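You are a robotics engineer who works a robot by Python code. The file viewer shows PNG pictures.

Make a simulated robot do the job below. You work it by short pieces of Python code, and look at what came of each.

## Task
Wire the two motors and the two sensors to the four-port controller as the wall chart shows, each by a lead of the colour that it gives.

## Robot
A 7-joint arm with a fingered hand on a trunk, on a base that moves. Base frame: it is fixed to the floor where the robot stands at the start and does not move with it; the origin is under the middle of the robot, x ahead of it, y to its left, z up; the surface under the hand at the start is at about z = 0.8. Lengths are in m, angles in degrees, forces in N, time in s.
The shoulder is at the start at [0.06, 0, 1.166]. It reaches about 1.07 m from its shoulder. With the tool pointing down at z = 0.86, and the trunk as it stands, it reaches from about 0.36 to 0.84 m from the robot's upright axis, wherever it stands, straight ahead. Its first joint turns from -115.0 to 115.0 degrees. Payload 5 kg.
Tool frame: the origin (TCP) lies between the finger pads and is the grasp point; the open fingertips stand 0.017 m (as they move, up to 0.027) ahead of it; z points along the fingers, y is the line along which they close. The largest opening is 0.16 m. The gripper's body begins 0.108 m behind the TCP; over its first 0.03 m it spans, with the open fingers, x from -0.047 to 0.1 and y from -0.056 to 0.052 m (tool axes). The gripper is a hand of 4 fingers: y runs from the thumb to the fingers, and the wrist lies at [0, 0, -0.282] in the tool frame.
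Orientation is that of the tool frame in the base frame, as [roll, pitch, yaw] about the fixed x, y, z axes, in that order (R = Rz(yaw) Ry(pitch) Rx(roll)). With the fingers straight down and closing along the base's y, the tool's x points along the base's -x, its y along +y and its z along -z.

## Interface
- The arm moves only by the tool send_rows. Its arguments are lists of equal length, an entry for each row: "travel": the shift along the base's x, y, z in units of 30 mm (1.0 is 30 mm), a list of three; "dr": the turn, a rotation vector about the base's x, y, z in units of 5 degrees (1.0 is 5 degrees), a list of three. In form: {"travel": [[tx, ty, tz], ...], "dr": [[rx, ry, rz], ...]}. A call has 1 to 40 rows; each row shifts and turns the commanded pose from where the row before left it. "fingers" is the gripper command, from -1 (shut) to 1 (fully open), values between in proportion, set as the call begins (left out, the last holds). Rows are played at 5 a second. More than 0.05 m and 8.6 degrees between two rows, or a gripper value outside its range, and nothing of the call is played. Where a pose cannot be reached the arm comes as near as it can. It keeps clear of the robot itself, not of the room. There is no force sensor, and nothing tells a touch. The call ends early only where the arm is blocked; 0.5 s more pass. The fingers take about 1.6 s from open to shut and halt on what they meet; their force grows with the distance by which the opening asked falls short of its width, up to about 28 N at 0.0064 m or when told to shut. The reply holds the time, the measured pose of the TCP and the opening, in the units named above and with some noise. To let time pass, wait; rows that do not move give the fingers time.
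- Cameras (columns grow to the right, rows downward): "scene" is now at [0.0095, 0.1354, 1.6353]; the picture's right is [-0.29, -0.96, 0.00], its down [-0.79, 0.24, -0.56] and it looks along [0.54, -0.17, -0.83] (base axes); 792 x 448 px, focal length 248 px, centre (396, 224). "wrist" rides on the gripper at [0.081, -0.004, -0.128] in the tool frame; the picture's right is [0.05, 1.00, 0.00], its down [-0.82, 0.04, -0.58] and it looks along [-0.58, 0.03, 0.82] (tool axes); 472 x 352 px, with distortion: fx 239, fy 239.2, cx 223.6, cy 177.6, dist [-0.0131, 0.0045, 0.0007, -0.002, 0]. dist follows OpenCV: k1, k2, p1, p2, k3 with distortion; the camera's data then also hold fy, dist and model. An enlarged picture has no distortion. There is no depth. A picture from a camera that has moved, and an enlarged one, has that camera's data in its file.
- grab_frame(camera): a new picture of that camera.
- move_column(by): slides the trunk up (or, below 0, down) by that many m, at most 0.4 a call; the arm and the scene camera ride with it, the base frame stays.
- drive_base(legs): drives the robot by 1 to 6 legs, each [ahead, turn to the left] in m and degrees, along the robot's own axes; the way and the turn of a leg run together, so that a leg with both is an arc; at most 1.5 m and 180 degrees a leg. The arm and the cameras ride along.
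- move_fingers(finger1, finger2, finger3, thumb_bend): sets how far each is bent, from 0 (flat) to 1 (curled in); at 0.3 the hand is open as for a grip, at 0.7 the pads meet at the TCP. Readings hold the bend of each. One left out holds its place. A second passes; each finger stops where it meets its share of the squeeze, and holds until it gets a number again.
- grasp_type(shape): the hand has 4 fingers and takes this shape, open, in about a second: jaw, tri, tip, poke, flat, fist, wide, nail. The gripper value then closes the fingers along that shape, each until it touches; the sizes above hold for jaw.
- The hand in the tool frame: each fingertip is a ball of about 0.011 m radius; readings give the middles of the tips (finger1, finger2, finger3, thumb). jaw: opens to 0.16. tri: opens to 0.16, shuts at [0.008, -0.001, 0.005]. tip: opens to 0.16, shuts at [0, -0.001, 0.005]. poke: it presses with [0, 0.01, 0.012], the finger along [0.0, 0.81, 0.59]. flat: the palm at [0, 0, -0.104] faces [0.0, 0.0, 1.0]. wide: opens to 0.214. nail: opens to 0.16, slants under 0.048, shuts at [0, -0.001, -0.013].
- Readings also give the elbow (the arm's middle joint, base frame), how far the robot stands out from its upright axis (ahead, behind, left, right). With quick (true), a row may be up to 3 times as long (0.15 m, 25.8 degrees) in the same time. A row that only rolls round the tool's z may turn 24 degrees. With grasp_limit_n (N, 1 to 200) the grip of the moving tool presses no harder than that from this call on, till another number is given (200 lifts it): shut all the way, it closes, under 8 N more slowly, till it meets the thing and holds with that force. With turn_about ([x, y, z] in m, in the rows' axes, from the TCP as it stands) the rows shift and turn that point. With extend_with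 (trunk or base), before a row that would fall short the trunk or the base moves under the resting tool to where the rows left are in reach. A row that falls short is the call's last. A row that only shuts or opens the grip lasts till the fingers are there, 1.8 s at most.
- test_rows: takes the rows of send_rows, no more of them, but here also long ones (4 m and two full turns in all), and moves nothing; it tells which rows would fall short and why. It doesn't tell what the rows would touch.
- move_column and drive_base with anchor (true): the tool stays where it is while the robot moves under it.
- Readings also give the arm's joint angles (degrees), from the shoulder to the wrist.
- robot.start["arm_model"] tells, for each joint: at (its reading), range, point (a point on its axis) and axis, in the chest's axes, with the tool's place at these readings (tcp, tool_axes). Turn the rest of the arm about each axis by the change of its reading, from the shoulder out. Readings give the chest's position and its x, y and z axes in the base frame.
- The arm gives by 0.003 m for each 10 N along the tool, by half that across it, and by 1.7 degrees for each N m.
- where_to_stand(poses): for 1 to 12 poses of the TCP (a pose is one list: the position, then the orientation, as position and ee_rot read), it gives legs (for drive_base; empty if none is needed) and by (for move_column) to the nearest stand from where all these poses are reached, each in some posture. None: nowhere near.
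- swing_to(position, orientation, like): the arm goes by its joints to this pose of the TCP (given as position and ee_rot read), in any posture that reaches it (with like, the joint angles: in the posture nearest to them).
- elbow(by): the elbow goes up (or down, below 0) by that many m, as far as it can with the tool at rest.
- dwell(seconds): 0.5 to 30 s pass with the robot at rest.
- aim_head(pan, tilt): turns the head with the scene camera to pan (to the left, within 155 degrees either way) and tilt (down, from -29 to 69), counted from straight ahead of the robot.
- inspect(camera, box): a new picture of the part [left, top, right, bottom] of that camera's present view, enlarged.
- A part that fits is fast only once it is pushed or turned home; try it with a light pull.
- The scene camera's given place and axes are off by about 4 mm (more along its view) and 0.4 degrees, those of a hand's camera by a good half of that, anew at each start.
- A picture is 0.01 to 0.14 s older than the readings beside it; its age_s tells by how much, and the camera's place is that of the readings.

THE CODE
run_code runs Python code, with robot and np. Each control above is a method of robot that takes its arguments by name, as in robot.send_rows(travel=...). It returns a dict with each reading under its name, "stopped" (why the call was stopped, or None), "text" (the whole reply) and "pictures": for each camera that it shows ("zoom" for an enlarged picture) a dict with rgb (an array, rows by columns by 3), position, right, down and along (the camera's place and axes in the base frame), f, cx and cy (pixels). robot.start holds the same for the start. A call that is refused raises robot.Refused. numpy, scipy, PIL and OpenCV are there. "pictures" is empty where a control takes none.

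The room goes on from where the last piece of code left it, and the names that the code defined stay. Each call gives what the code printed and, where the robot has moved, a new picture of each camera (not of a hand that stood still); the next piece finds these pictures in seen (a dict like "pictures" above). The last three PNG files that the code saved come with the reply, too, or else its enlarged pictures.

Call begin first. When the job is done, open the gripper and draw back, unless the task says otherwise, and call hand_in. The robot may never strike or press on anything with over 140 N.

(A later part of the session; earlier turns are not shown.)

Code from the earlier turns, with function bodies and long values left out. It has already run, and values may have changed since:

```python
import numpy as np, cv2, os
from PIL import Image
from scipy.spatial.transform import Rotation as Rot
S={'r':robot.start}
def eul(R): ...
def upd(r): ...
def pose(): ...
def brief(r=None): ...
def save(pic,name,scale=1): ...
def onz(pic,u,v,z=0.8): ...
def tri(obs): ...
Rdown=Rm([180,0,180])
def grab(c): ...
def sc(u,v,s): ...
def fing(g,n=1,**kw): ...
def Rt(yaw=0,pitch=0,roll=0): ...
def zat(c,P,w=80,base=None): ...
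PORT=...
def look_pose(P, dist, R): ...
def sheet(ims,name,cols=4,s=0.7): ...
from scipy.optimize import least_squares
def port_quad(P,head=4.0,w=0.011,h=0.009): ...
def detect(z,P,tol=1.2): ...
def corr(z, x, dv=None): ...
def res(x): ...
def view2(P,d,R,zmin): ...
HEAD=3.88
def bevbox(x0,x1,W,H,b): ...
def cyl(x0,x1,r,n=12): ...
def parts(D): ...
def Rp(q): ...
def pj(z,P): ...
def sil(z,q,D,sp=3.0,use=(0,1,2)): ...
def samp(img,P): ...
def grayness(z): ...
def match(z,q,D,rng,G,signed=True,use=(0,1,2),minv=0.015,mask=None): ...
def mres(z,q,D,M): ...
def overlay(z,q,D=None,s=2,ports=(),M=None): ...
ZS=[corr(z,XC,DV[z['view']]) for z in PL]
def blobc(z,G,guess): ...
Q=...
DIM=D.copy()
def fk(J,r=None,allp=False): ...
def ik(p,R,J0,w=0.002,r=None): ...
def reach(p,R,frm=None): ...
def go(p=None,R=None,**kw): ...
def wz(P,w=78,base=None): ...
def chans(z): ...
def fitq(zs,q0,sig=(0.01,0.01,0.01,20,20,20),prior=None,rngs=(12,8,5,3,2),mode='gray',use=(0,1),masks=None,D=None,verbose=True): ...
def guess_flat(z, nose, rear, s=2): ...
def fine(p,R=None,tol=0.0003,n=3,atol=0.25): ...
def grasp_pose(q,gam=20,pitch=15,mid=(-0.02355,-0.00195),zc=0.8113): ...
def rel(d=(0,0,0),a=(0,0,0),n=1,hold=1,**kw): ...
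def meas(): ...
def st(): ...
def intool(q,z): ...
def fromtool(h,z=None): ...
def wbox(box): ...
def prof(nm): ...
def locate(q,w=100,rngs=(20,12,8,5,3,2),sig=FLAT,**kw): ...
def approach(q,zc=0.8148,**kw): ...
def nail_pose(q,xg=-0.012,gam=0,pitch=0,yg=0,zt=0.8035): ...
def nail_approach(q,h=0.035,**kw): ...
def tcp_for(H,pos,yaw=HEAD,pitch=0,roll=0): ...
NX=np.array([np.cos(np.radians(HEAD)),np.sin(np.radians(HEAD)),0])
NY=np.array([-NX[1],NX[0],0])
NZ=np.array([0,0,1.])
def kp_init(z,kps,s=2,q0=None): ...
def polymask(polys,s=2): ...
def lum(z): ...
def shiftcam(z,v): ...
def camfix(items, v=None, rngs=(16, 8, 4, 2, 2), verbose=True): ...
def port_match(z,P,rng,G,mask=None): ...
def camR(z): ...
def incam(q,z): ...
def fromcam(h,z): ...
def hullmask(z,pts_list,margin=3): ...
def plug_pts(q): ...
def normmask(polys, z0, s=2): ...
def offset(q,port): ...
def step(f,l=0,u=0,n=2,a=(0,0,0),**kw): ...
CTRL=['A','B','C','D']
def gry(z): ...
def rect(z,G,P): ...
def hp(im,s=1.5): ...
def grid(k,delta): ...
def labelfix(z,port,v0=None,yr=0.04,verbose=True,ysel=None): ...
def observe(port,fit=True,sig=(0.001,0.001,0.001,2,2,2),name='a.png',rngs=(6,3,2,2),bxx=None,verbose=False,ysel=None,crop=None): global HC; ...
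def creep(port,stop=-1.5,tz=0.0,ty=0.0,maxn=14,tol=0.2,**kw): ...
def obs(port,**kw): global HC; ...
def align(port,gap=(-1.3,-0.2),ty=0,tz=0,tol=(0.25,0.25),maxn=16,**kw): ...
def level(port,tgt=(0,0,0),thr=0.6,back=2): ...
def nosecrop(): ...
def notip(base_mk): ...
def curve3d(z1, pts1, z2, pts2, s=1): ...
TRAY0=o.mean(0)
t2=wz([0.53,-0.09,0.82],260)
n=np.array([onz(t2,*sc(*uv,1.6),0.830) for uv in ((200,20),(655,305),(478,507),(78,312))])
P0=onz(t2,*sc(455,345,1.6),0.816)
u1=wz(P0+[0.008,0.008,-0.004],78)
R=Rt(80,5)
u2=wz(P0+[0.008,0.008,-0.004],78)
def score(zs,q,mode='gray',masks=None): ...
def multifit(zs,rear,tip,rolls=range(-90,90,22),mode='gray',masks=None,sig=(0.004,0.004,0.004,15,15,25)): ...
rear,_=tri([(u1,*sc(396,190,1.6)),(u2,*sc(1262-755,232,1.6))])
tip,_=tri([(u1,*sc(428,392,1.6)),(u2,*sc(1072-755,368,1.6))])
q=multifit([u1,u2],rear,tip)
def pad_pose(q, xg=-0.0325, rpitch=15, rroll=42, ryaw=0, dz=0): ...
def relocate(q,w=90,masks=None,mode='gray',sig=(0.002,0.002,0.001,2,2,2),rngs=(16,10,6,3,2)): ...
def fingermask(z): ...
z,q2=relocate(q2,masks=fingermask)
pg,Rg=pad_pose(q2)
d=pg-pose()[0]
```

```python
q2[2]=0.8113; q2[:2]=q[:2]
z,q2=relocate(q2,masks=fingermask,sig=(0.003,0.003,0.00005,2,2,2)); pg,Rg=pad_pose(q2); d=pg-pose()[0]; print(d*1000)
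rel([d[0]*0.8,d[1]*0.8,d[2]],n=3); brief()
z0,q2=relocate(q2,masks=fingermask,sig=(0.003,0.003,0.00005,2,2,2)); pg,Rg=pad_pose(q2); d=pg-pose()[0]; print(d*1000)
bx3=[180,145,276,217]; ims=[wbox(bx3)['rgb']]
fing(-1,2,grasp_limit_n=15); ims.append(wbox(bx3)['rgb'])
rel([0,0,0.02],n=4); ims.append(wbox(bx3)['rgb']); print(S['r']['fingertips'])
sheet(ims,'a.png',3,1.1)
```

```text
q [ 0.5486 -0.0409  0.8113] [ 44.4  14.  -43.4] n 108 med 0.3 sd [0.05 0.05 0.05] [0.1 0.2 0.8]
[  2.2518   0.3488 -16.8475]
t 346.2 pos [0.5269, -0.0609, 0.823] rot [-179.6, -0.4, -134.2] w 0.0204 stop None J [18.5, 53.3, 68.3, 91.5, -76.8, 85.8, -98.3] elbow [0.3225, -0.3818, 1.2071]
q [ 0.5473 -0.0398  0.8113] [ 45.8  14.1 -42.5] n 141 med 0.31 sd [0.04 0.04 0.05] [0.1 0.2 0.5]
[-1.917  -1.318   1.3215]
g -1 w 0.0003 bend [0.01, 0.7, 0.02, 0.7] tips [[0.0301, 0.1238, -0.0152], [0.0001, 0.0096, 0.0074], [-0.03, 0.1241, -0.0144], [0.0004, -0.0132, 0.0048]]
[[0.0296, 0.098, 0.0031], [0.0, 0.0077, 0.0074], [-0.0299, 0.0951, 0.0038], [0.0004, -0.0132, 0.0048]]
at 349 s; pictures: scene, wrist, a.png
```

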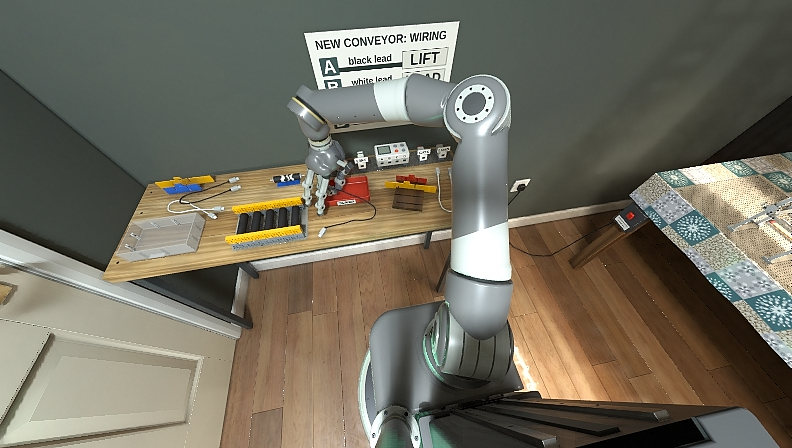

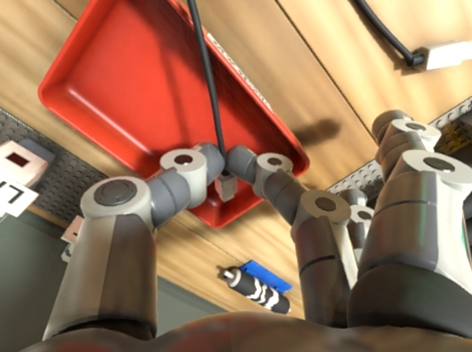

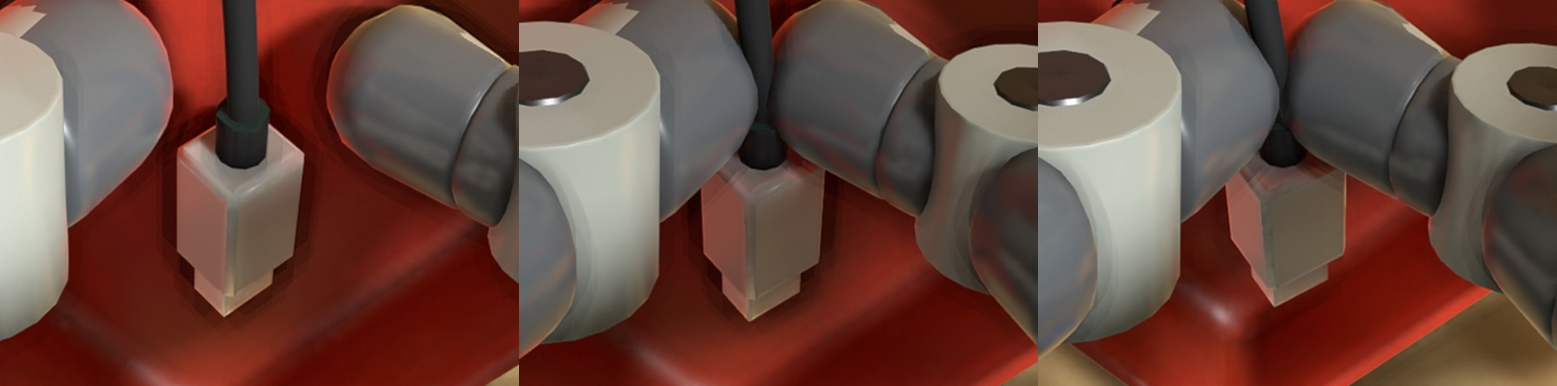

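```python
def inhand(q0,mode='gray',box=bx3,rolls=(0,),sig=(0.003,0.003,0.003,10,10,15),rngs=(20,12,6,3,2)):
    z=wbox(box); q0=q0(z) if callable(q0) else q0; out=[]; mk=fingermask(z)
    for ro in rolls:
        q=fitq(z,np.array(q0)+[0,0,0,0,0,ro],sig,rngs=rngs,mode=mode,masks=[mk],verbose=False); out.append((score([z],q,mode,[mk]),q,S['M']))
    s_,q,S['M']=max(out,key=lambda t:t[0]); h=intool(q,z)
    relR=Rot.from_matrix(h[1].T@Rdown.T).as_euler('XZY',degrees=True)
    print('score',round(s_,2),'q',np.round(q[:3],4),np.round(q[3:],1),'in tool',np.round(h[0]*1000,1),'rel roll,yaw,pitch',np.round(relR*[1,1,-1],1))
    return z,q
H=intool(q2,z0)
z,q=inhand(fromtool(H),rolls=(0,-12,-24)); HC=incam(q,z); ims=[overlay(z,q,s=1,M=S['M'][0])]
rel([0,0,0.045],n=4)
go(pose()[0]+[-0.01,-0.03,0],Rt(20,5,25),step=0.01,astep=4); rel()
z,q=inhand(lambda z:fromcam(HC,z),mode='col',rolls=(0,10,-10)); ims.append(overlay(z,q,s=1,M=S['M'][0]))
sheet(ims,'a.png',2,1.3)
```

```text
score 0.93 q [ 0.5456 -0.0391  0.8298] [ 50.4  18.4 -30.9] in tool [-28.1   1.5  12.4] rel roll,yaw,pitch [32.  -4.4 18.2]
t 352.7 pos [0.5174, -0.0914, 0.8896] rot [155.2, 4.9, -159.7] w 0.0003 stop None J [42.3, 57.4, 83.9, 98.4, -59.3, 74.6, -83.8] elbow [0.2786, -0.5095, 1.1927]
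score 0.91 q [ 0.5447 -0.0748  0.8817] [31.2  8.5 -7.8] in tool [-30.6   1.4  12.1] rel roll,yaw,pitch [33.5 -4.2 16.7]
at 353 s; pictures: scene, wrist, a.png
```

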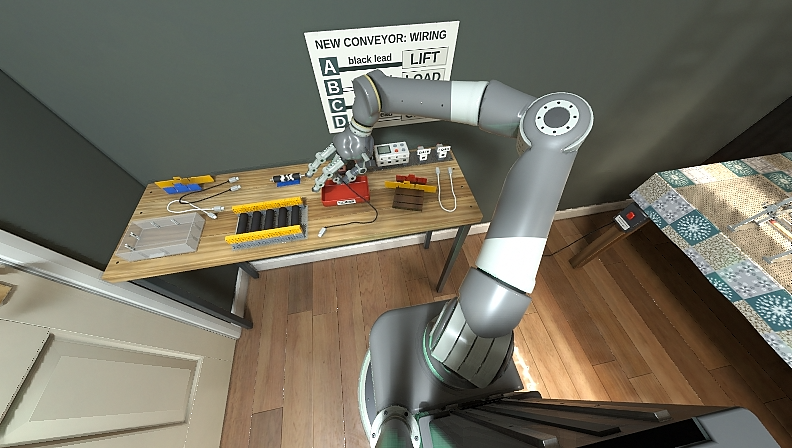

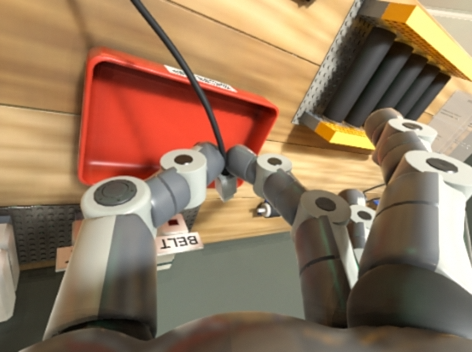

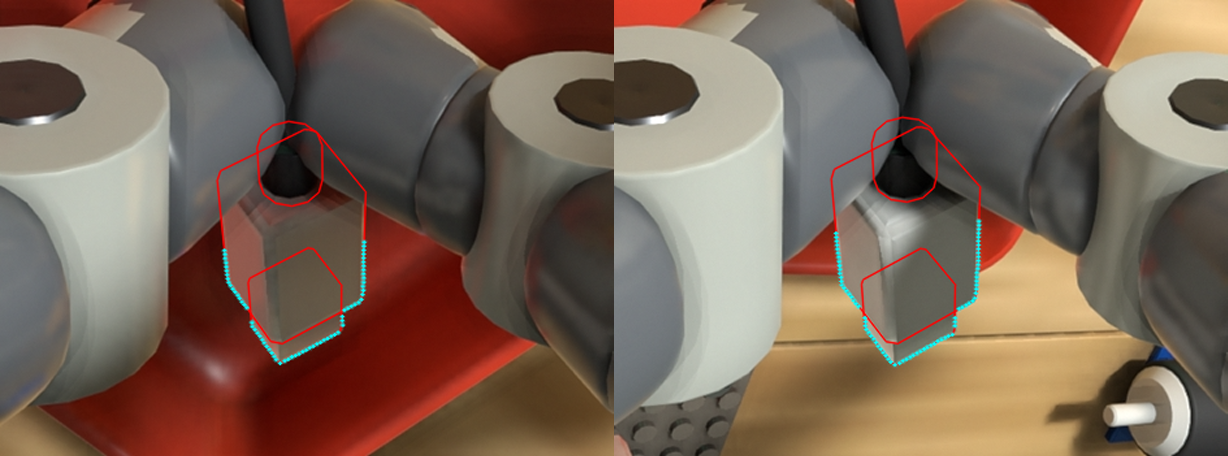

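```python
def bevbox2(x0,x1,W,H,b,bx_):
    pts=[]
    for sx,xx in ((-1,x0),(1,x1)):
        for sy in (-1,1):
            for sz in (-1,1):
                pts+=[[xx,sy*(W/2-bx_),sz*(H/2-bx_)],[xx-sx*bx_,sy*W/2,sz*(H/2-b)],[xx-sx*bx_,sy*(W/2-b),sz*H/2]]
    return np.array(pts)
def parts(D):
    return [bevbox2(-D[0],0,D[1],D[2],D[8],D[8]),bevbox2(-0.002,D[3],D[4],D[5],abs(D[9]),abs(D[10])),cyl(-D[0]-D[6],-D[0],D[7])]
DIM=np.r_[DIM[:8],0.001,0.0005,0.0005]; DIM[6]=0.007
for mode in ('gray','col'):
    D=DIM.copy(); Gs=[grayness(z_) if mode=='gray' else chans(z_) for z_ in ZS]; QQ=dict(Q)
    for rng in (3,2,2):
        Ms=[match(z_,QQ[z_['nm']],D,rng,G,signed=(mode=='gray'),use=(0,1)) for z_,G in zip(ZS,Gs)]
        def f(v):
            qq={'R':v[:6],'L':v[6:12]}; sh=v[23:].reshape(-1,3)
            return np.concatenate([mres(z_,qq[z_['nm']]+np.r_[sh[z_['view']-9],0,0,0],v[12:23],M) for z_,M in zip(ZS,Ms)]+[(v[12:23]-DIM)/0.002,sh.ravel()/0.0002])
        so=least_squares(f,np.r_[QQ['R'],QQ['L'],D,np.zeros(21)],loss='soft_l1',f_scale=0.3,x_scale=np.r_[[.001]*3,[1]*3,[.001]*3,[1]*3,[.001]*32]); v=so.x; QQ={'R':v[:6],'L':v[6:12]}; D=v[12:23]
    print(mode,np.round(np.median(np.abs(so.fun)),2),np.round(D*1000,2),QQ['R'],np.round(v[23:].reshape(-1,3)*1000,1).ravel())
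    if mode=='col': Dc=D.copy()
    else: Dg=D.copy()
zz=wbox([200,165,255,206]); save(zz,'a.png',2)
```

```text
gray 0.12 [22.06 13.   12.1   9.1   9.26  6.83  7.    3.47  0.99  0.06  1.21] [ 0.6021 -0.4773  0.8063 -7.8815  0.1346 -0.1779] [ 0.1 -0.  -0.  -0.1  0.2  0.   0.   0.   0.  -0.  -0.  -0.2  0.6  0.2
 -0.6 -0.  -0.   0.  -0.1 -0.1  0.1]
col 0.11 [22.1  13.03 12.15  9.06  9.29  6.87  7.    3.47  1.    0.09  1.17] [ 0.6021 -0.4773  0.8063 -7.8801  0.0818 -0.1646] [ 0.1 -0.  -0.  -0.1  0.2  0.   0.  -0.   0.  -0.  -0.  -0.2  0.6  0.2
 -0.6 -0.  -0.   0.  -0.1 -0.1  0.1]
at 353 s; pictures: a.png
```

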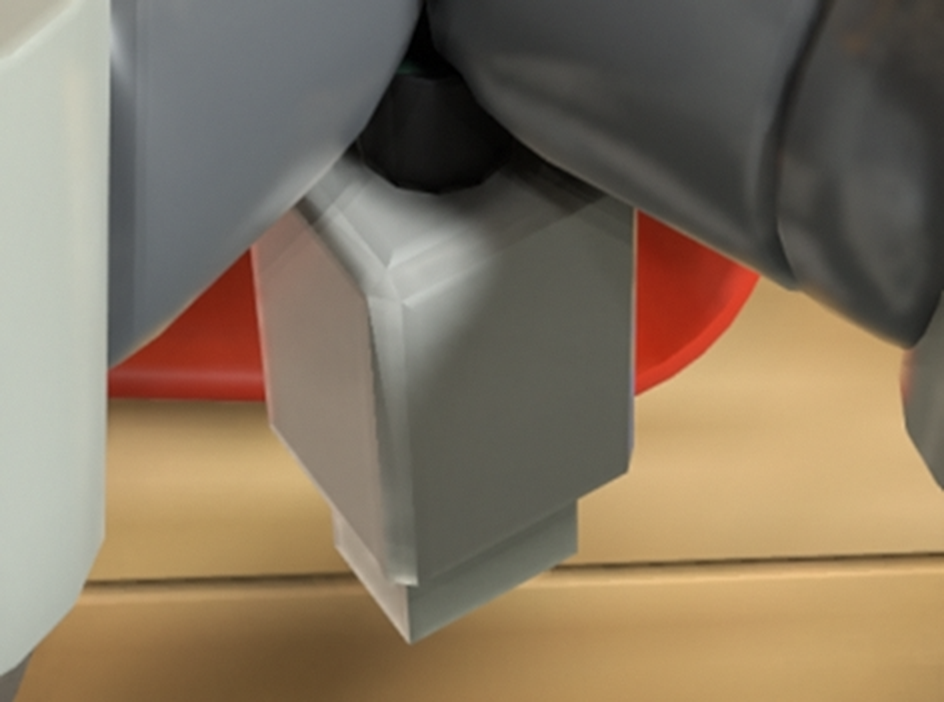

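```python
DIM=(Dg+Dc)/2; DIM[9]=0.00005
bx4=[188,155,266,213]
z,q=inhand(lambda z:fromcam(HC,z),mode='col',box=bx4,sig=(0.006,0.006,0.006,10,10,10),rngs=(6,3,2,2)); print(incam(q,z)[0])
z,q=inhand(lambda z:fromcam(HC,z),mode='gray',box=bx4,sig=(0.006,0.006,0.006,10,10,10),rngs=(6,3,2,2)); print(incam(q,z)[0])
HC=incam(q,z); H=intool(q,z); Image.fromarray(overlay(z,q,s=2,M=S['M'][0])[100:650,200:750]).save('a.png')
p,R=tcp_for(H,PORT['A']-NX*0.022); print(p,eul(R)); print(reach(p+[0,0,0.04],R))
```

```text
score 0.91 q [ 0.5448 -0.0746  0.8817] [30.9  7.3 -7.8] in tool [-30.8   1.5  12.2] rel roll,yaw,pitch [33.4 -4.5 15.5]
[0.002  0.0103 0.1838]
score 0.87 q [ 0.5451 -0.0742  0.8813] [30.7  7.  -8.1] in tool [-31.2   1.5  12.7] rel roll,yaw,pitch [33.6 -4.4 15.2]
[0.002  0.0104 0.1845]
[ 0.58   -0.2318  0.8401] [145.9201  10.2065 171.7541]
every row is in reach
fingertips at the last pose, as now bent (base frame): [[0.553, -0.147, 0.923], [0.581, -0.221, 0.878], [0.611, -0.155, 0.934], [0.58, -0.24, 0.867]]
at 353 s; pictures: scene, wrist, a.png
```

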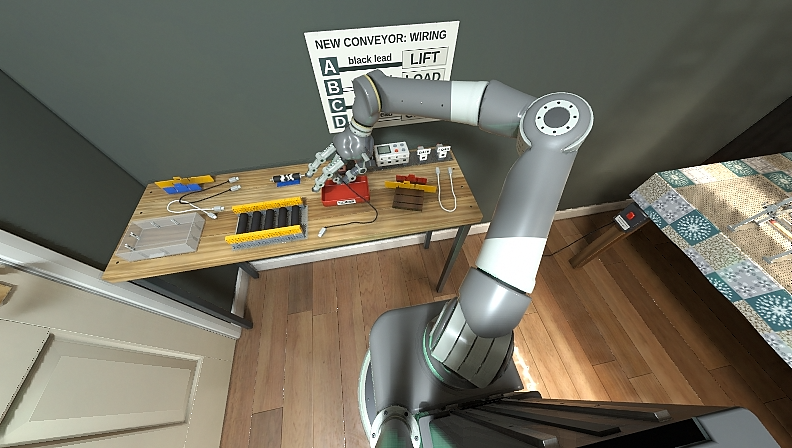

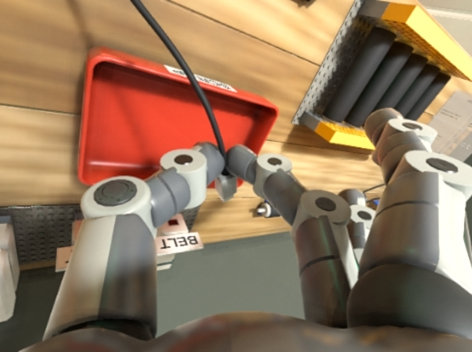

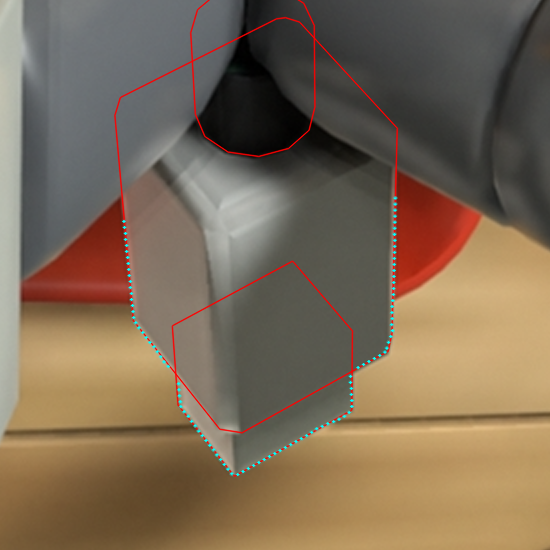

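```python
OB={}
def addbox(nm,c,yaw,hx,hy,z0,z1): OB[nm]=(np.array([c[0],c[1],(z0+z1)/2]),Rot.from_euler('z',yaw,degrees=True).as_matrix(),np.array([hx,hy,(z1-z0)/2]))
def addseg(nm,a,b,th,z0,z1):
    a=np.array(a[:2]);b=np.array(b[:2]);d=b-a; addbox(nm,(a+b)/2,np.degrees(np.arctan2(d[1],d[0])),np.linalg.norm(d)/2,th/2,z0,z1)
addbox('table',(0.527,0.05),HEAD,0.185,0.56,0.76,0.8)
addbox('wall',(0.527+0.195+0.1,0.05),HEAD,0.1,1.5,0,2.5)
cc=np.mean([PORT[k] for k in CTRL],0); addbox('ctrl',cc+NX*0.035,HEAD,0.035,0.061,0.80,0.869)
for k in ('BELT','LIFT','GATE','LOAD'):
    addbox(k,PORT[k]+NX*0.033,HEAD,0.033,0.0135,0.8,0.853); addbox(k+'lab',PORT[k]+NX*0.0035,HEAD,0.0015,0.0238,0.852,0.8725)
addseg('red',(0.5396,-0.3762),(0.5687,-0.2716),0.003,0.8,0.836); addseg('redtab',(0.5513,-0.335),(0.5571,-0.3135),0.003,0.8,0.847)
addseg('yel',(0.4985,-0.398),(0.5455,-0.2286),0.003,0.8,0.836); addseg('yeltab',(0.5215,-0.315),(0.5276,-0.2929),0.003,0.8,0.847)
addbox('block',(0.508,-0.306),-15.5,0.069,0.046,0.8,0.815)
def settray(cs):
    for i in range(4): addseg('tray%d'%i,cs[i],cs[(i+1)%4],0.004,0.8,0.830)
settray([(0.491,-0.168),(0.485,-0.017),(0.582,-0.012),(0.585,-0.168)])
addbox('conv',(0.428,0.155),3,0.062,0.112,0.8,0.85); addbox('roller',(0.62,0.14),4,0.025,0.055,0.8,0.83)
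def addplug(k): addbox('plug'+k,PORT[k]-NX*0.011,HEAD,0.011,0.0065,0.830,0.842); addbox('boot'+k,PORT[k]-NX*0.030,HEAD,0.008,0.003,0.833,0.839)
def handspheres(tips,shape='tip'):
    out=[]; tips=np.array(tips)
    def chain(nm,pts,rs):
        for i in range(len(pts)-1):
            for t in np.linspace(0,1,7): out.append((nm+str(i),np.array(pts[i])*(1-t)+np.array(pts[i+1])*t,rs[i]*(1-t)+rs[i+1]*t))
        for i in (1,2):
            for sx in (-1,1):
                for a in np.arange(0,6.28,0.785): out.append((nm+'drum%d'%i,np.array(pts[i])+[sx*(rs[i]-0.001),(rs[i]-0.001)*np.cos(a),(rs[i]-0.001)*np.sin(a)],0.001))
    nail=shape=='nail'
    t=tips[3]; chain('thumb',[t,t+((0,-0.026,-0.006) if nail else (0,-0.0136,-0.019)),t+((0,-0.05,-0.04) if nail else (0,-0.0405,-0.051)),(0,-0.035,-0.11)],[0.0125,0.0135,0.0155,0.016])
    out.append(('thumbnail',t+((0,0.002,0.0125) if nail else (0,-0.005,0.0135)),0.003))
    t=tips[1]; chain('f2_',[t,t+((0,0.028,-0.007) if nail else (0,0.021,-0.016)),t+((0,0.055,-0.04) if nail else (0,0.042,-0.054)),(0,0.04,-0.11)],[0.011,0.0115,0.0125,0.013])
    out.append(('f2nail',t+((0,-0.003,0.011) if nail else (0,0,0.011)),0.003))
    for nm,t in (('f1_',tips[0]),('f3_',tips[2])):
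        if t[1]>0.06:
            b=np.array([t[0],0.04,-0.11]); d=t-b; chain(nm,[t,b+d*0.78+[0,0.002,-0.002],b+d*0.45+[0,0.003,-0.003],b],[0.012,0.0115,0.0125,0.013])
        else: chain(nm,[t,(t[0],-0.0045,-0.0354),(t[0],0.032,-0.044),(t[0],0.04,-0.11)],[0.011,0.0115,0.0125,0.013])
    for x in (-0.025,0,0.025):
        for y in (-0.033,0,0.033):
            for zz in (-0.13,-0.15): out.append(('palm',np.array([x,y,zz]),0.026))
    out.append(('cam',np.array([0.087,-0.004,-0.135]),0.02))
    for zz in np.arange(-0.19,-0.34,-0.03): out.append(('wrist',np.array([0,0,zz]),0.05))
    return out
def clear(p,R,tips=None,shape=None,n=4,skip=(),quiet=False):
    hs=handspheres(S['r']['fingertips'] if tips is None else tips,shape or S['r']['shape']); P=np.array([h[1] for h in hs])@R.T+p; r=np.array([h[2] for h in hs]); res_=[]
    for nm,(c,Rb,hh) in OB.items():
        if nm in skip: continue
        d=np.abs((P-c)@Rb)-hh; ds=np.linalg.norm(np.maximum(d,0),axis=1)+np.minimum(d.max(1),0)-r; i=ds.argmin(); res_.append((round(float(ds[i]*1000),1),nm,hs[i][0]))
    res_.sort()
    if not quiet: print(res_[:n])
    return res_[0][0]
for gap,dz in ((13,0),(13,15),(6,8),(4,0),(0,0),(-9,0)):
    p,R=tcp_for(H,PORT['A']-NX*(0.009+gap/1000)+NZ*dz/1000); print(gap,dz,end=' '); clear(p,R)
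```

```text
13 0 [(-8.3, 'red', 'thumb1'), (0.4, 'redtab', 'thumb1'), (11.2, 'block', 'thumb1'), (12.1, 'table', 'thumbnail')]
13 15 [(4.8, 'red', 'thumb1'), (5.1, 'redtab', 'thumbdrum2'), (23.6, 'yel', 'thumb0'), (24.2, 'block', 'thumbdrum1')]
6 8 [(1.1, 'red', 'thumbdrum1'), (2.8, 'redtab', 'thumbdrum2'), (19.5, 'block', 'thumb1'), (20.1, 'table', 'thumbnail')]
4 0 [(-1.1, 'red', 'thumb1'), (1.6, 'redtab', 'thumbdrum2'), (11.8, 'block', 'thumb1'), (12.1, 'table', 'thumbnail')]
0 0 [(2.7, 'red', 'thumb1'), (5.2, 'redtab', 'thumbdrum2'), (11.4, 'LIFTlab', 'f3_0'), (12.0, 'block', 'thumb1')]
-9 0 [(10.2, 'LIFTlab', 'f3_0'), (11.3, 'red', 'thumb1'), (12.1, 'table', 'thumbnail'), (13.6, 'block', 'thumb1')]
at 353 s; pictures: none, as the robot has not moved
```

```python
p,R=tcp_for(H,PORT['A']-NX*0.019+NZ*0.016); clear(p,R)
go(p+[-0.005,0,0.03],R,step=0.01,astep=4); go(p,R,step=0.006); rel()
z,q=inhand(lambda z:fromcam(HC,z),mode='col',box=bx4,sig=(0.001,0.001,0.001,3,3,3),rngs=(8,4,2,2))
z2=wbox([140,150,310,277]); Image.fromarray(overlay(z2,fromcam(incam(q,z),z2),ports=CTRL)).save('a.png')
zs=zat('scene',PORT['A']-NX*0.03,80); save(zs,'b.png')
```

```text
[(5.9, 'redtab', 'thumbdrum2'), (6.6, 'red', 'thumb1'), (25.5, 'block', 'thumbdrum1'), (26.6, 'yel', 'thumb0')]
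t 356.8 pos [0.5779, -0.2302, 0.8848] rot [145.5, 10.1, 171.4] w 0.0003 stop None J [65.0, 61.3, 86.8, 107.1, -58.1, 55.8, -66.9] elbow [0.1968, -0.613, 1.1699]
t 358.1 pos [0.5826, -0.2307, 0.8576] rot [146.0, 10.6, 171.5] w 0.0003 stop None J [63.7, 62.4, 83.8, 107.5, -59.5, 52.9, -66.3] elbow [0.2051, -0.6153, 1.1608]
score 0.95 q [ 0.6153 -0.2268  0.8535] [4.6 0.5 0.2] in tool [-30.4   1.6  13.3] rel roll,yaw,pitch [33.3 -4.7 16.6]
at 359 s; pictures: scene, wrist, a.png, b.png
```

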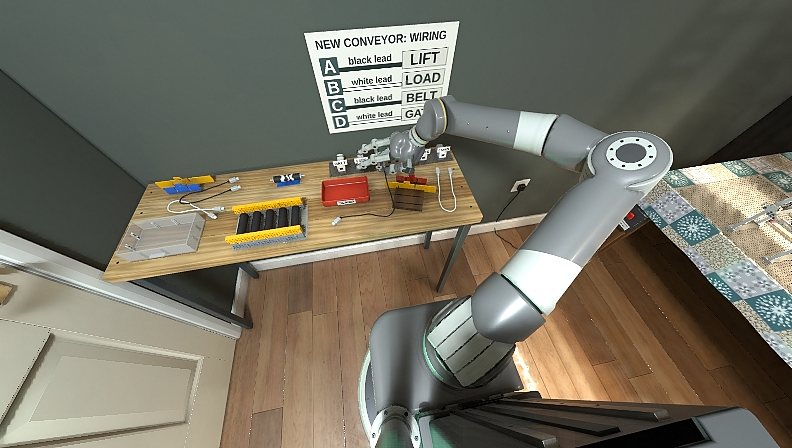

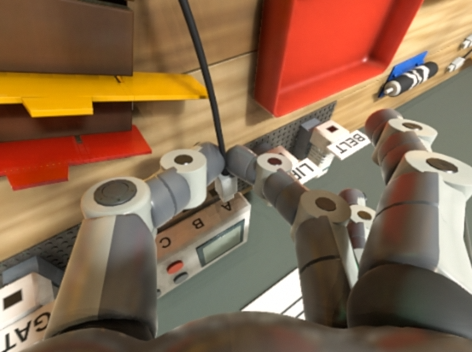

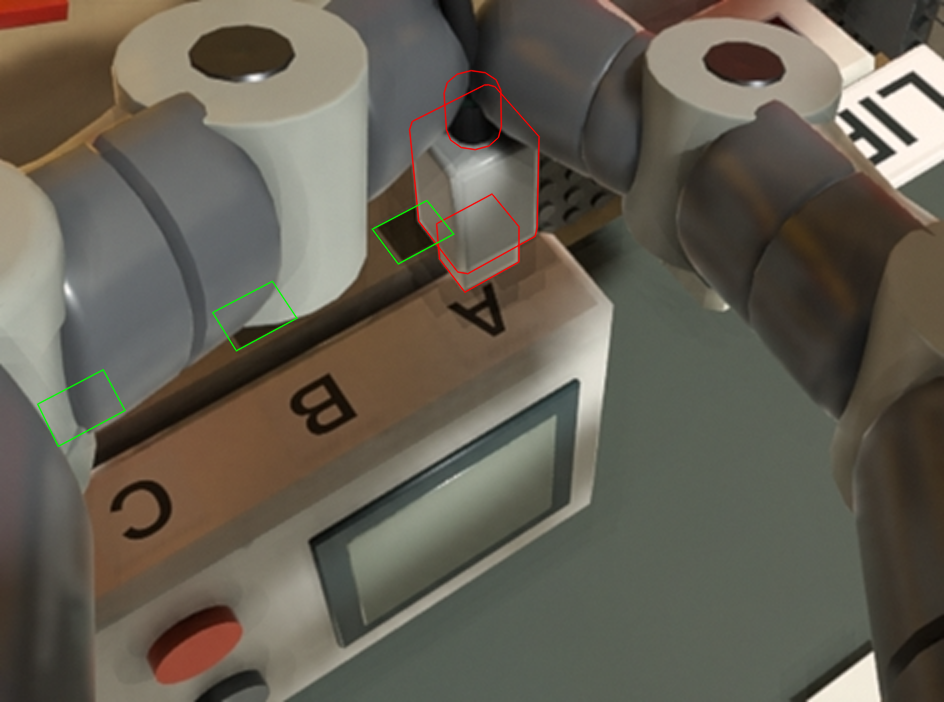

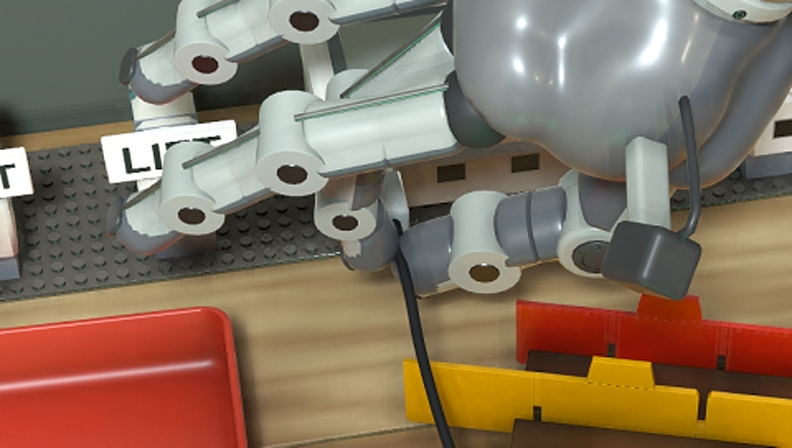

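```python
MK=fingermask; HC=incam(q,z)
OPT=dict(bxx=bx4,ysel=(-0.040,0.008))
def observe(port,fit=True,sig=(0.001,0.001,0.001,2,2,2),name='a.png',rngs=(6,3,2,2),bxx=None,verbose=False,ysel=None,lw=110):
    z=wbox(bxx or [184,140,272,206]); q=fromcam(HC,z); Mp=None
    if fit:
        q=fitq(z,q,sig,masks=[MK(z)],rngs=rngs,mode='col',verbose=verbose); Mp=S['M'][0]
    hc=incam(q,z); moved=np.linalg.norm(np.cross(hc[0]-HC[0],HC[0]/np.linalg.norm(HC[0])))*1000
    base=grab('wrist'); yc=0 if ysel is None else np.mean(ysel); zl=wz(PORT[port]+NZ*0.018+NY*yc,lw,base)
    v,ncc=labelfix(zl,port,verbose=verbose,ysel=ysel)
    z2=shiftcam(z,v); q2=fromcam(hc,z2); off=offset(q2,port); offh=offset(fromcam(HC,z2),port)
    print('tip',np.round(off*1000,2),'rigid',np.round(offh*1000,2),'ypr',np.round(q2[3:]-[HEAD,0,0],1),'moved',round(moved,2),'dep',round(np.linalg.norm(hc[0])*1000,1),'fix',np.round(v[:3]*1000,1),'ncc',round(ncc,2))
    S['z']=z2; S['q']=q2; S['hc']=hc; S['zl']=shiftcam(zl,v); S['rigid']=offh; S['ov']=overlay(z2,q2,ports=[port],M=Mp); S['ncc']=ncc
    if name: Image.fromarray(S['ov'][:,200:750]).save(name)
    return off
step(3,0,-7,n=2); o=obs('A',**OPT)
step(-4.5-o[0],-o[1],3-o[2],n=2); o=obs('A',**OPT)
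step(-3-o[0],-o[1]*0.7,0.5-o[2],n=2); o=obs('A',**OPT)
Image.fromarray(S['ov'][100:700,200:750]).save('a.png')
```

```text
tip [-7.58  0.36  9.94] rigid [-7.5   0.42  9.87] ypr [0.5 0.3 0.4] moved 0.01 dep 183.7 fix [ 0.3 -0.9 -0.7] ncc 0.99
tip [-4.59 -0.19  3.35] rigid [-4.56 -0.17  3.31] ypr [0.4 0.4 0.5] moved 0.02 dep 183.7 fix [ 1.9 -0.8 -1.3] ncc 0.99
tip [-3.9  -0.42  0.7 ] rigid [-3.91 -0.41  0.68] ypr [0.4 0.3 0.6] moved 0.01 dep 183.7 fix [0.5 0.2 0.2] ncc 0.99
at 361 s; pictures: scene, wrist, a.png
```

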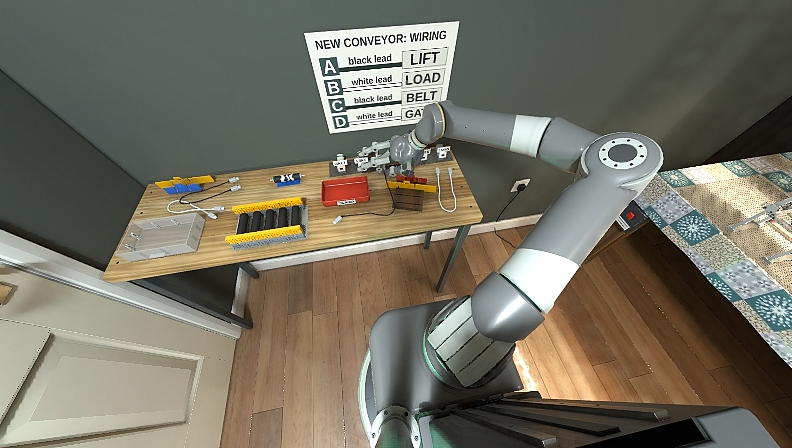

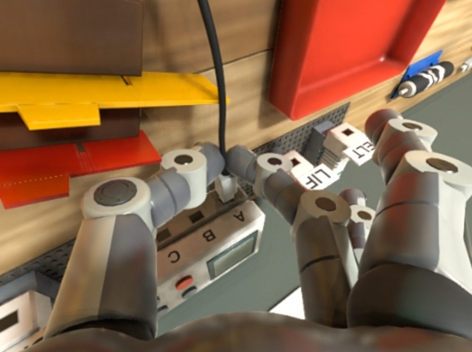

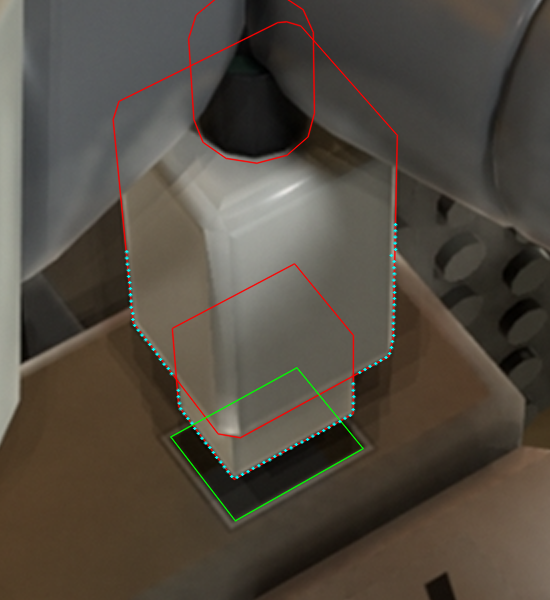

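```python
def align(port,gap=(-2.0,-0.3),ty=0,tz=0,tol=(0.4,0.4),maxn=10,back=0.002,**kw):
    o=obs(port,**kw); gm=np.mean(gap)-0.15
    for i in range(maxn):
        ey,ez=ty-o[1],tz-o[2]
        if gap[0]<o[0]<gap[1] and abs(ey)<tol[0] and abs(ez)<tol[1]: return o,True
        if o[0]<-3.2:
            step(min(5,gm-0.5-o[0]),ey*0.7,ez*0.7,n=1)
        else:
            g=0.6; d=(NX*(gm-o[0])*g+NY*ey*g+NZ*ez*g)/1000; b=NX*back
            upd(robot.send_rows(travel=[((d-b)/0.03).tolist(),(b/2/0.03).tolist(),(b/2/0.03).tolist(),[0,0,0]],dr=[[0,0,0]]*4))
        o=obs(port,**kw)
    return o,False
def raw(): return wbox([204,170,252,206])['rgb']
o,ok=align('A',**OPT); print(ok); ims=[raw()]
if ok:
    step(2.5-o[0]-0.5,0,0,n=2); obs('A',**OPT); ims.append(raw())
sheet(ims,'a.png',2,1.2)
```

```text
tip [-3.92 -0.42  0.71] rigid [-3.92 -0.42  0.71] ypr [0.4 0.3 0.6] moved 0.0 dep 183.7 fix [0.5 0.2 0.2] ncc 0.99
tip [-1.9  -0.4   0.44] rigid [-1.9  -0.41  0.45] ypr [0.5 0.2 0.6] moved 0.01 dep 183.7 fix [ 0.   0.5 -1.4] ncc 0.99
tip [-1.47 -0.72  0.23] rigid [-1.51 -0.72  0.23] ypr [0.4 0.1 0.6] moved 0.01 dep 183.7 fix [-0.1  0.5 -1.3] ncc 0.99
tip [-1.18  0.14 -0.12] rigid [-1.18  0.15 -0.13] ypr [0.4 0.1 0.5] moved 0.01 dep 183.7 fix [ 0.5 -0.4  0.6] ncc 0.99
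True
tip [ 1.43  0.06 -0.15] rigid [ 1.46  0.17 -0.29] ypr [0.2 0.  0. ] moved 0.1 dep 183.6 fix [ 0.5 -0.2  0.8] ncc 0.99
at 364 s; pictures: scene, wrist, a.png
```

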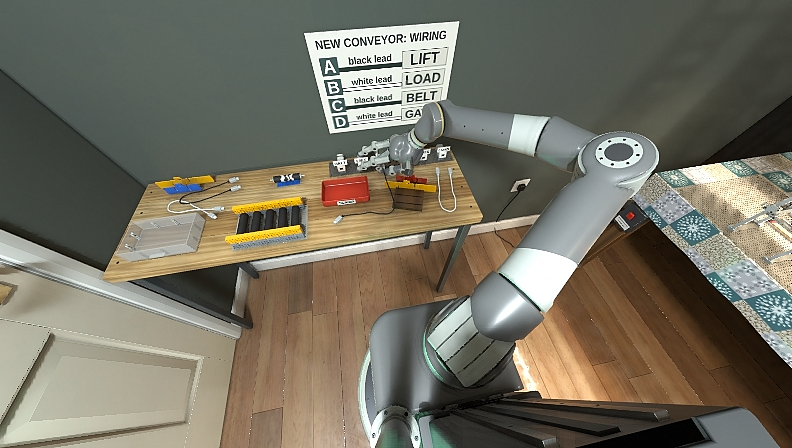

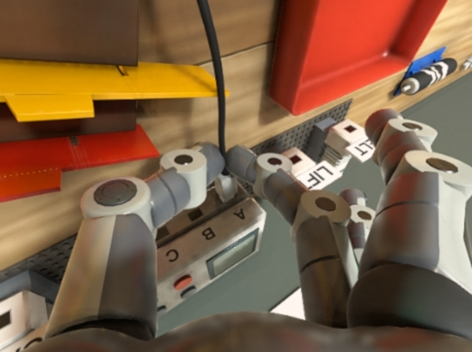

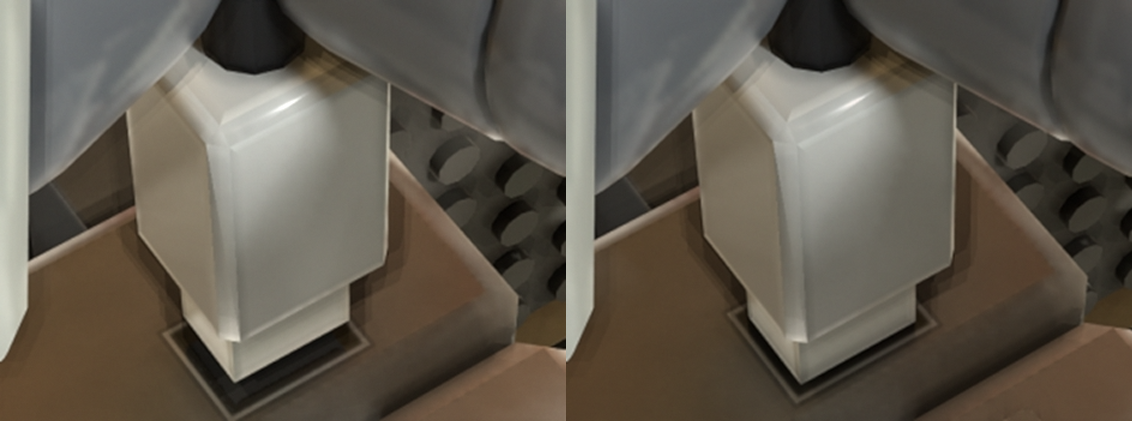

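```python
def notip(base_mk):
    def mk(z):
        m=base_mk(z); q=fromcam(HC,z); hm=hullmask(z,[bevbox(0.0015,0.012,0.0105,0.008,0.0002)@Rp(q).T+q[:3]],1); hb=hullmask(z,plug_pts(q)[:1],1.5)
        return lambda p:m(p) and (hm(p) or not hb(p))
    return mk
MK=notip(fingermask); ims=[]
for i in range(3):
    step(3,0,0,n=2); o=obs('A',sig=(0.0004,0.0006,0.0004,1.5,1,1.5),**OPT); print(S['r']['position'],S['r']['ee_rot']); ims.append(raw())
sheet(ims,'a.png',3,1.0)
```

```text
tip [ 3.32  0.21 -0.31] rigid [ 3.41  0.55 -0.27] ypr [-0.3  0.2 -0.4] moved 0.24 dep 183.5 fix [-1.1 -0.5 -0.2] ncc 0.99
[0.5974, -0.2294, 0.8408] [146.0, 10.6, 171.5]
tip [ 4.82  0.26 -0.38] rigid [ 4.96  0.21 -0.42] ypr [-0.   0.6 -0.5] moved 0.09 dep 183.3 fix [ 0.6 -1.2 -0.4] ncc 0.99
[0.5989, -0.23, 0.8391] [146.1, 10.4, 171.8]
tip [ 7.96  0.32 -0.48] rigid [ 7.93  0.92 -0.44] ypr [-0.7  1.   0.1] moved 0.47 dep 183.2 fix [ 2.2 -1.5 -1.4] ncc 0.99
[0.6024, -0.2294, 0.8395] [146.1, 10.2, 171.7]
at 367 s; pictures: scene, wrist, a.png
```

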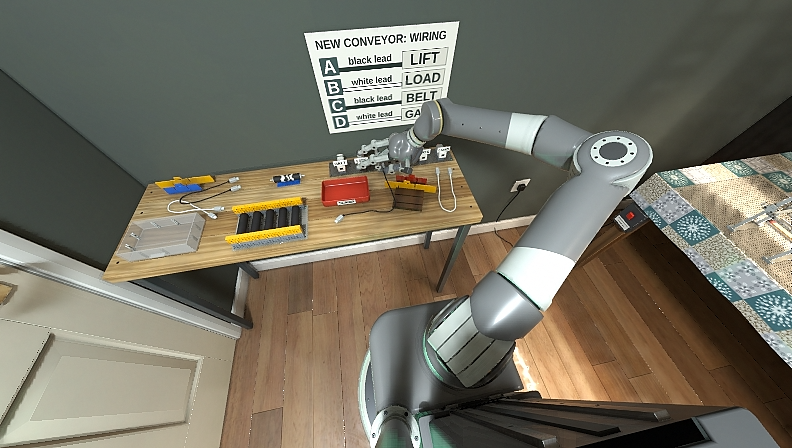

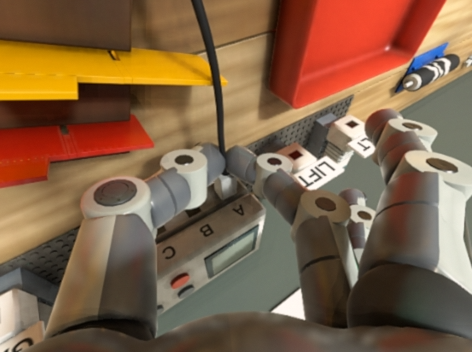

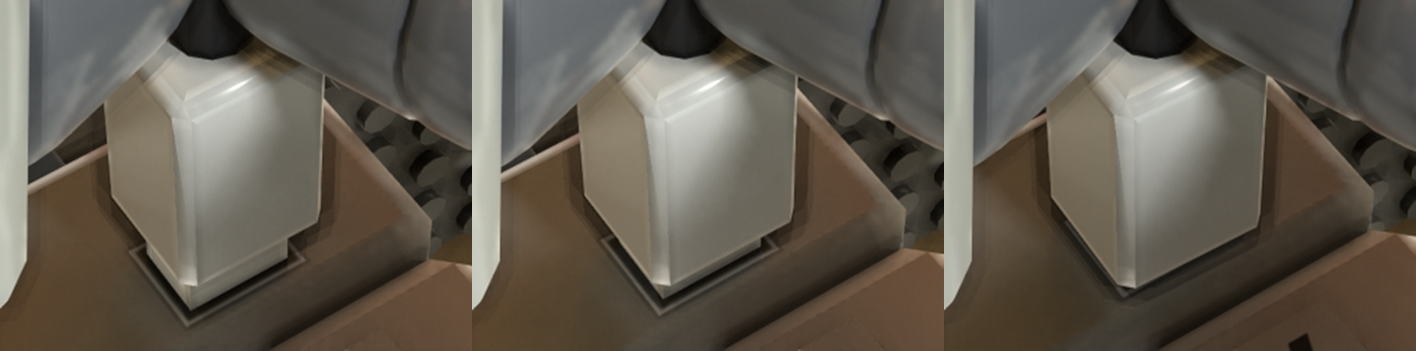

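```python
ims=[]; sg=(0.0004,0.0006,0.0004,1.5,1,1.5)
for f in (2,1.5,-4,-2,-1.5):
    step(f,0,0,n=2); print(f,end=' '); o=obs('A',sig=sg,**OPT); ims.append(raw())
sheet(ims,'a.png',5,0.6)
```

```text
2 tip [ 9.85  0.23 -0.57] rigid [ 9.88 -0.11 -0.64] ypr [-0.4  1.   0.3] moved 0.28 dep 183.2 fix [ 0.9  1.5 -0.7] ncc 0.99
1.5 tip [10.13  0.3  -0.64] rigid [10.25  0.31 -0.56] ypr [-0.2  1.2  0.2] moved 0.13 dep 183.2 fix [ 1.   1.5 -0.7] ncc 0.99
-4 tip [ 9.69  0.18 -0.35] rigid [ 9.44  0.02 -0.67] ypr [0.2 0.8 0.6] moved 0.4 dep 183.3 fix [0.9 0.4 0. ] ncc 0.99
-2 tip [ 9.32  0.   -0.06] rigid [ 9.23 -0.03  0.11] ypr [0.  0.5 1.1] moved 0.12 dep 183.4 fix [ 0.3  0.6 -0.2] ncc 0.99
-1.5 tip [ 8.87 -0.13  0.11] rigid [ 8.53 -0.49 -0.26] ypr [0.2 0.2 1.2] moved 0.52 dep 183.6 fix [-0.1 -0.7  0.3] ncc 0.99
at 371 s; pictures: scene, wrist, a.png
```

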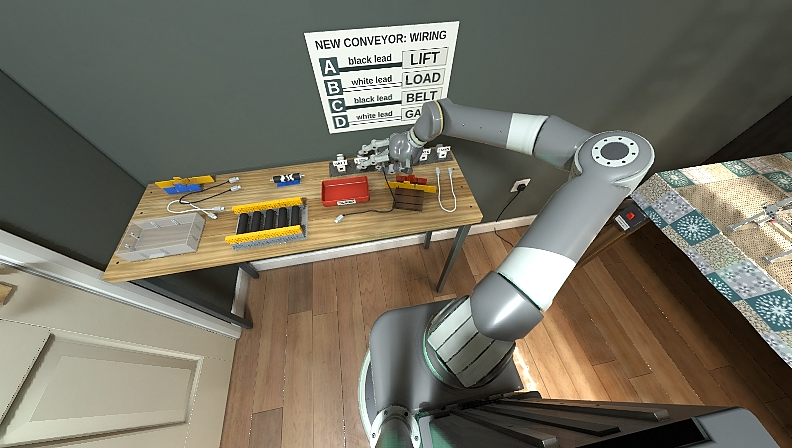

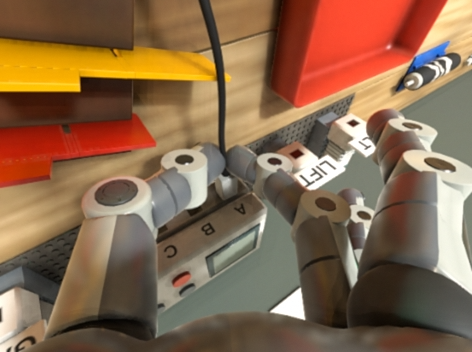

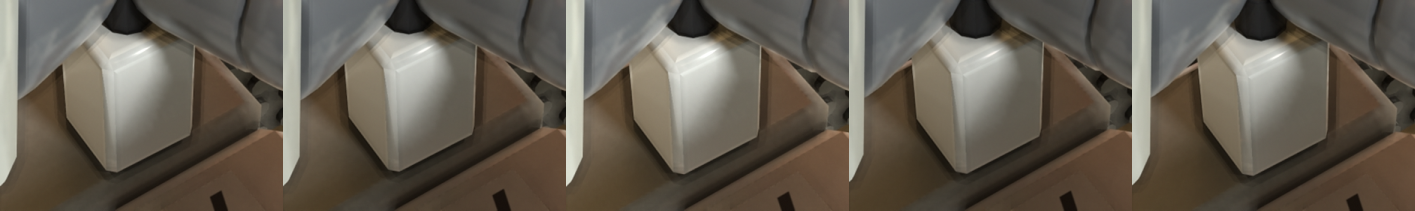

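```python
step(2,0,0,n=1); fing(-0.82,2); 
rel(-pose()[1][:,2]*0.05+NZ*0.01,n=5); addplug('A')
go([0.54,-0.20,0.93],Rt(4,5),step=0.015); fing(-0.5,1)
z=wz([0.61,-0.235,0.836],100); qs=np.r_[PORT['A'],HEAD,0,0]
Image.fromarray(overlay(z,qs,s=1)).save('a.png')
zs=zat('scene',[0.5,-0.17,0.82],170); save(zs,'b.png')
```

```text
g -0.82 w 0.0155 bend [0.03, 0.66, 0.01, 0.66] tips [[0.0292, 0.1224, -0.0127], [0.0003, 0.0176, 0.0058], [-0.0305, 0.1247, -0.0151], [-0.0003, -0.0204, 0.0039]]
t 376.3 pos [0.54, -0.1975, 0.9303] rot [-179.8, 4.8, -176.0] w 0.0156 stop None J [41.3, 39.3, 76.2, 97.3, -67.9, 85.7, -72.3] elbow [0.2252, -0.4577, 1.2793]
g -0.5 w 0.0398 bend [0.01, 0.6, 0.01, 0.6] tips [[0.0295, 0.1247, -0.0148], [-0.0001, 0.0303, 0.0062], [-0.0305, 0.1247, -0.0151], [0.0002, -0.0329, 0.0036]]
at 377 s; pictures: scene, wrist, a.png, b.png
```

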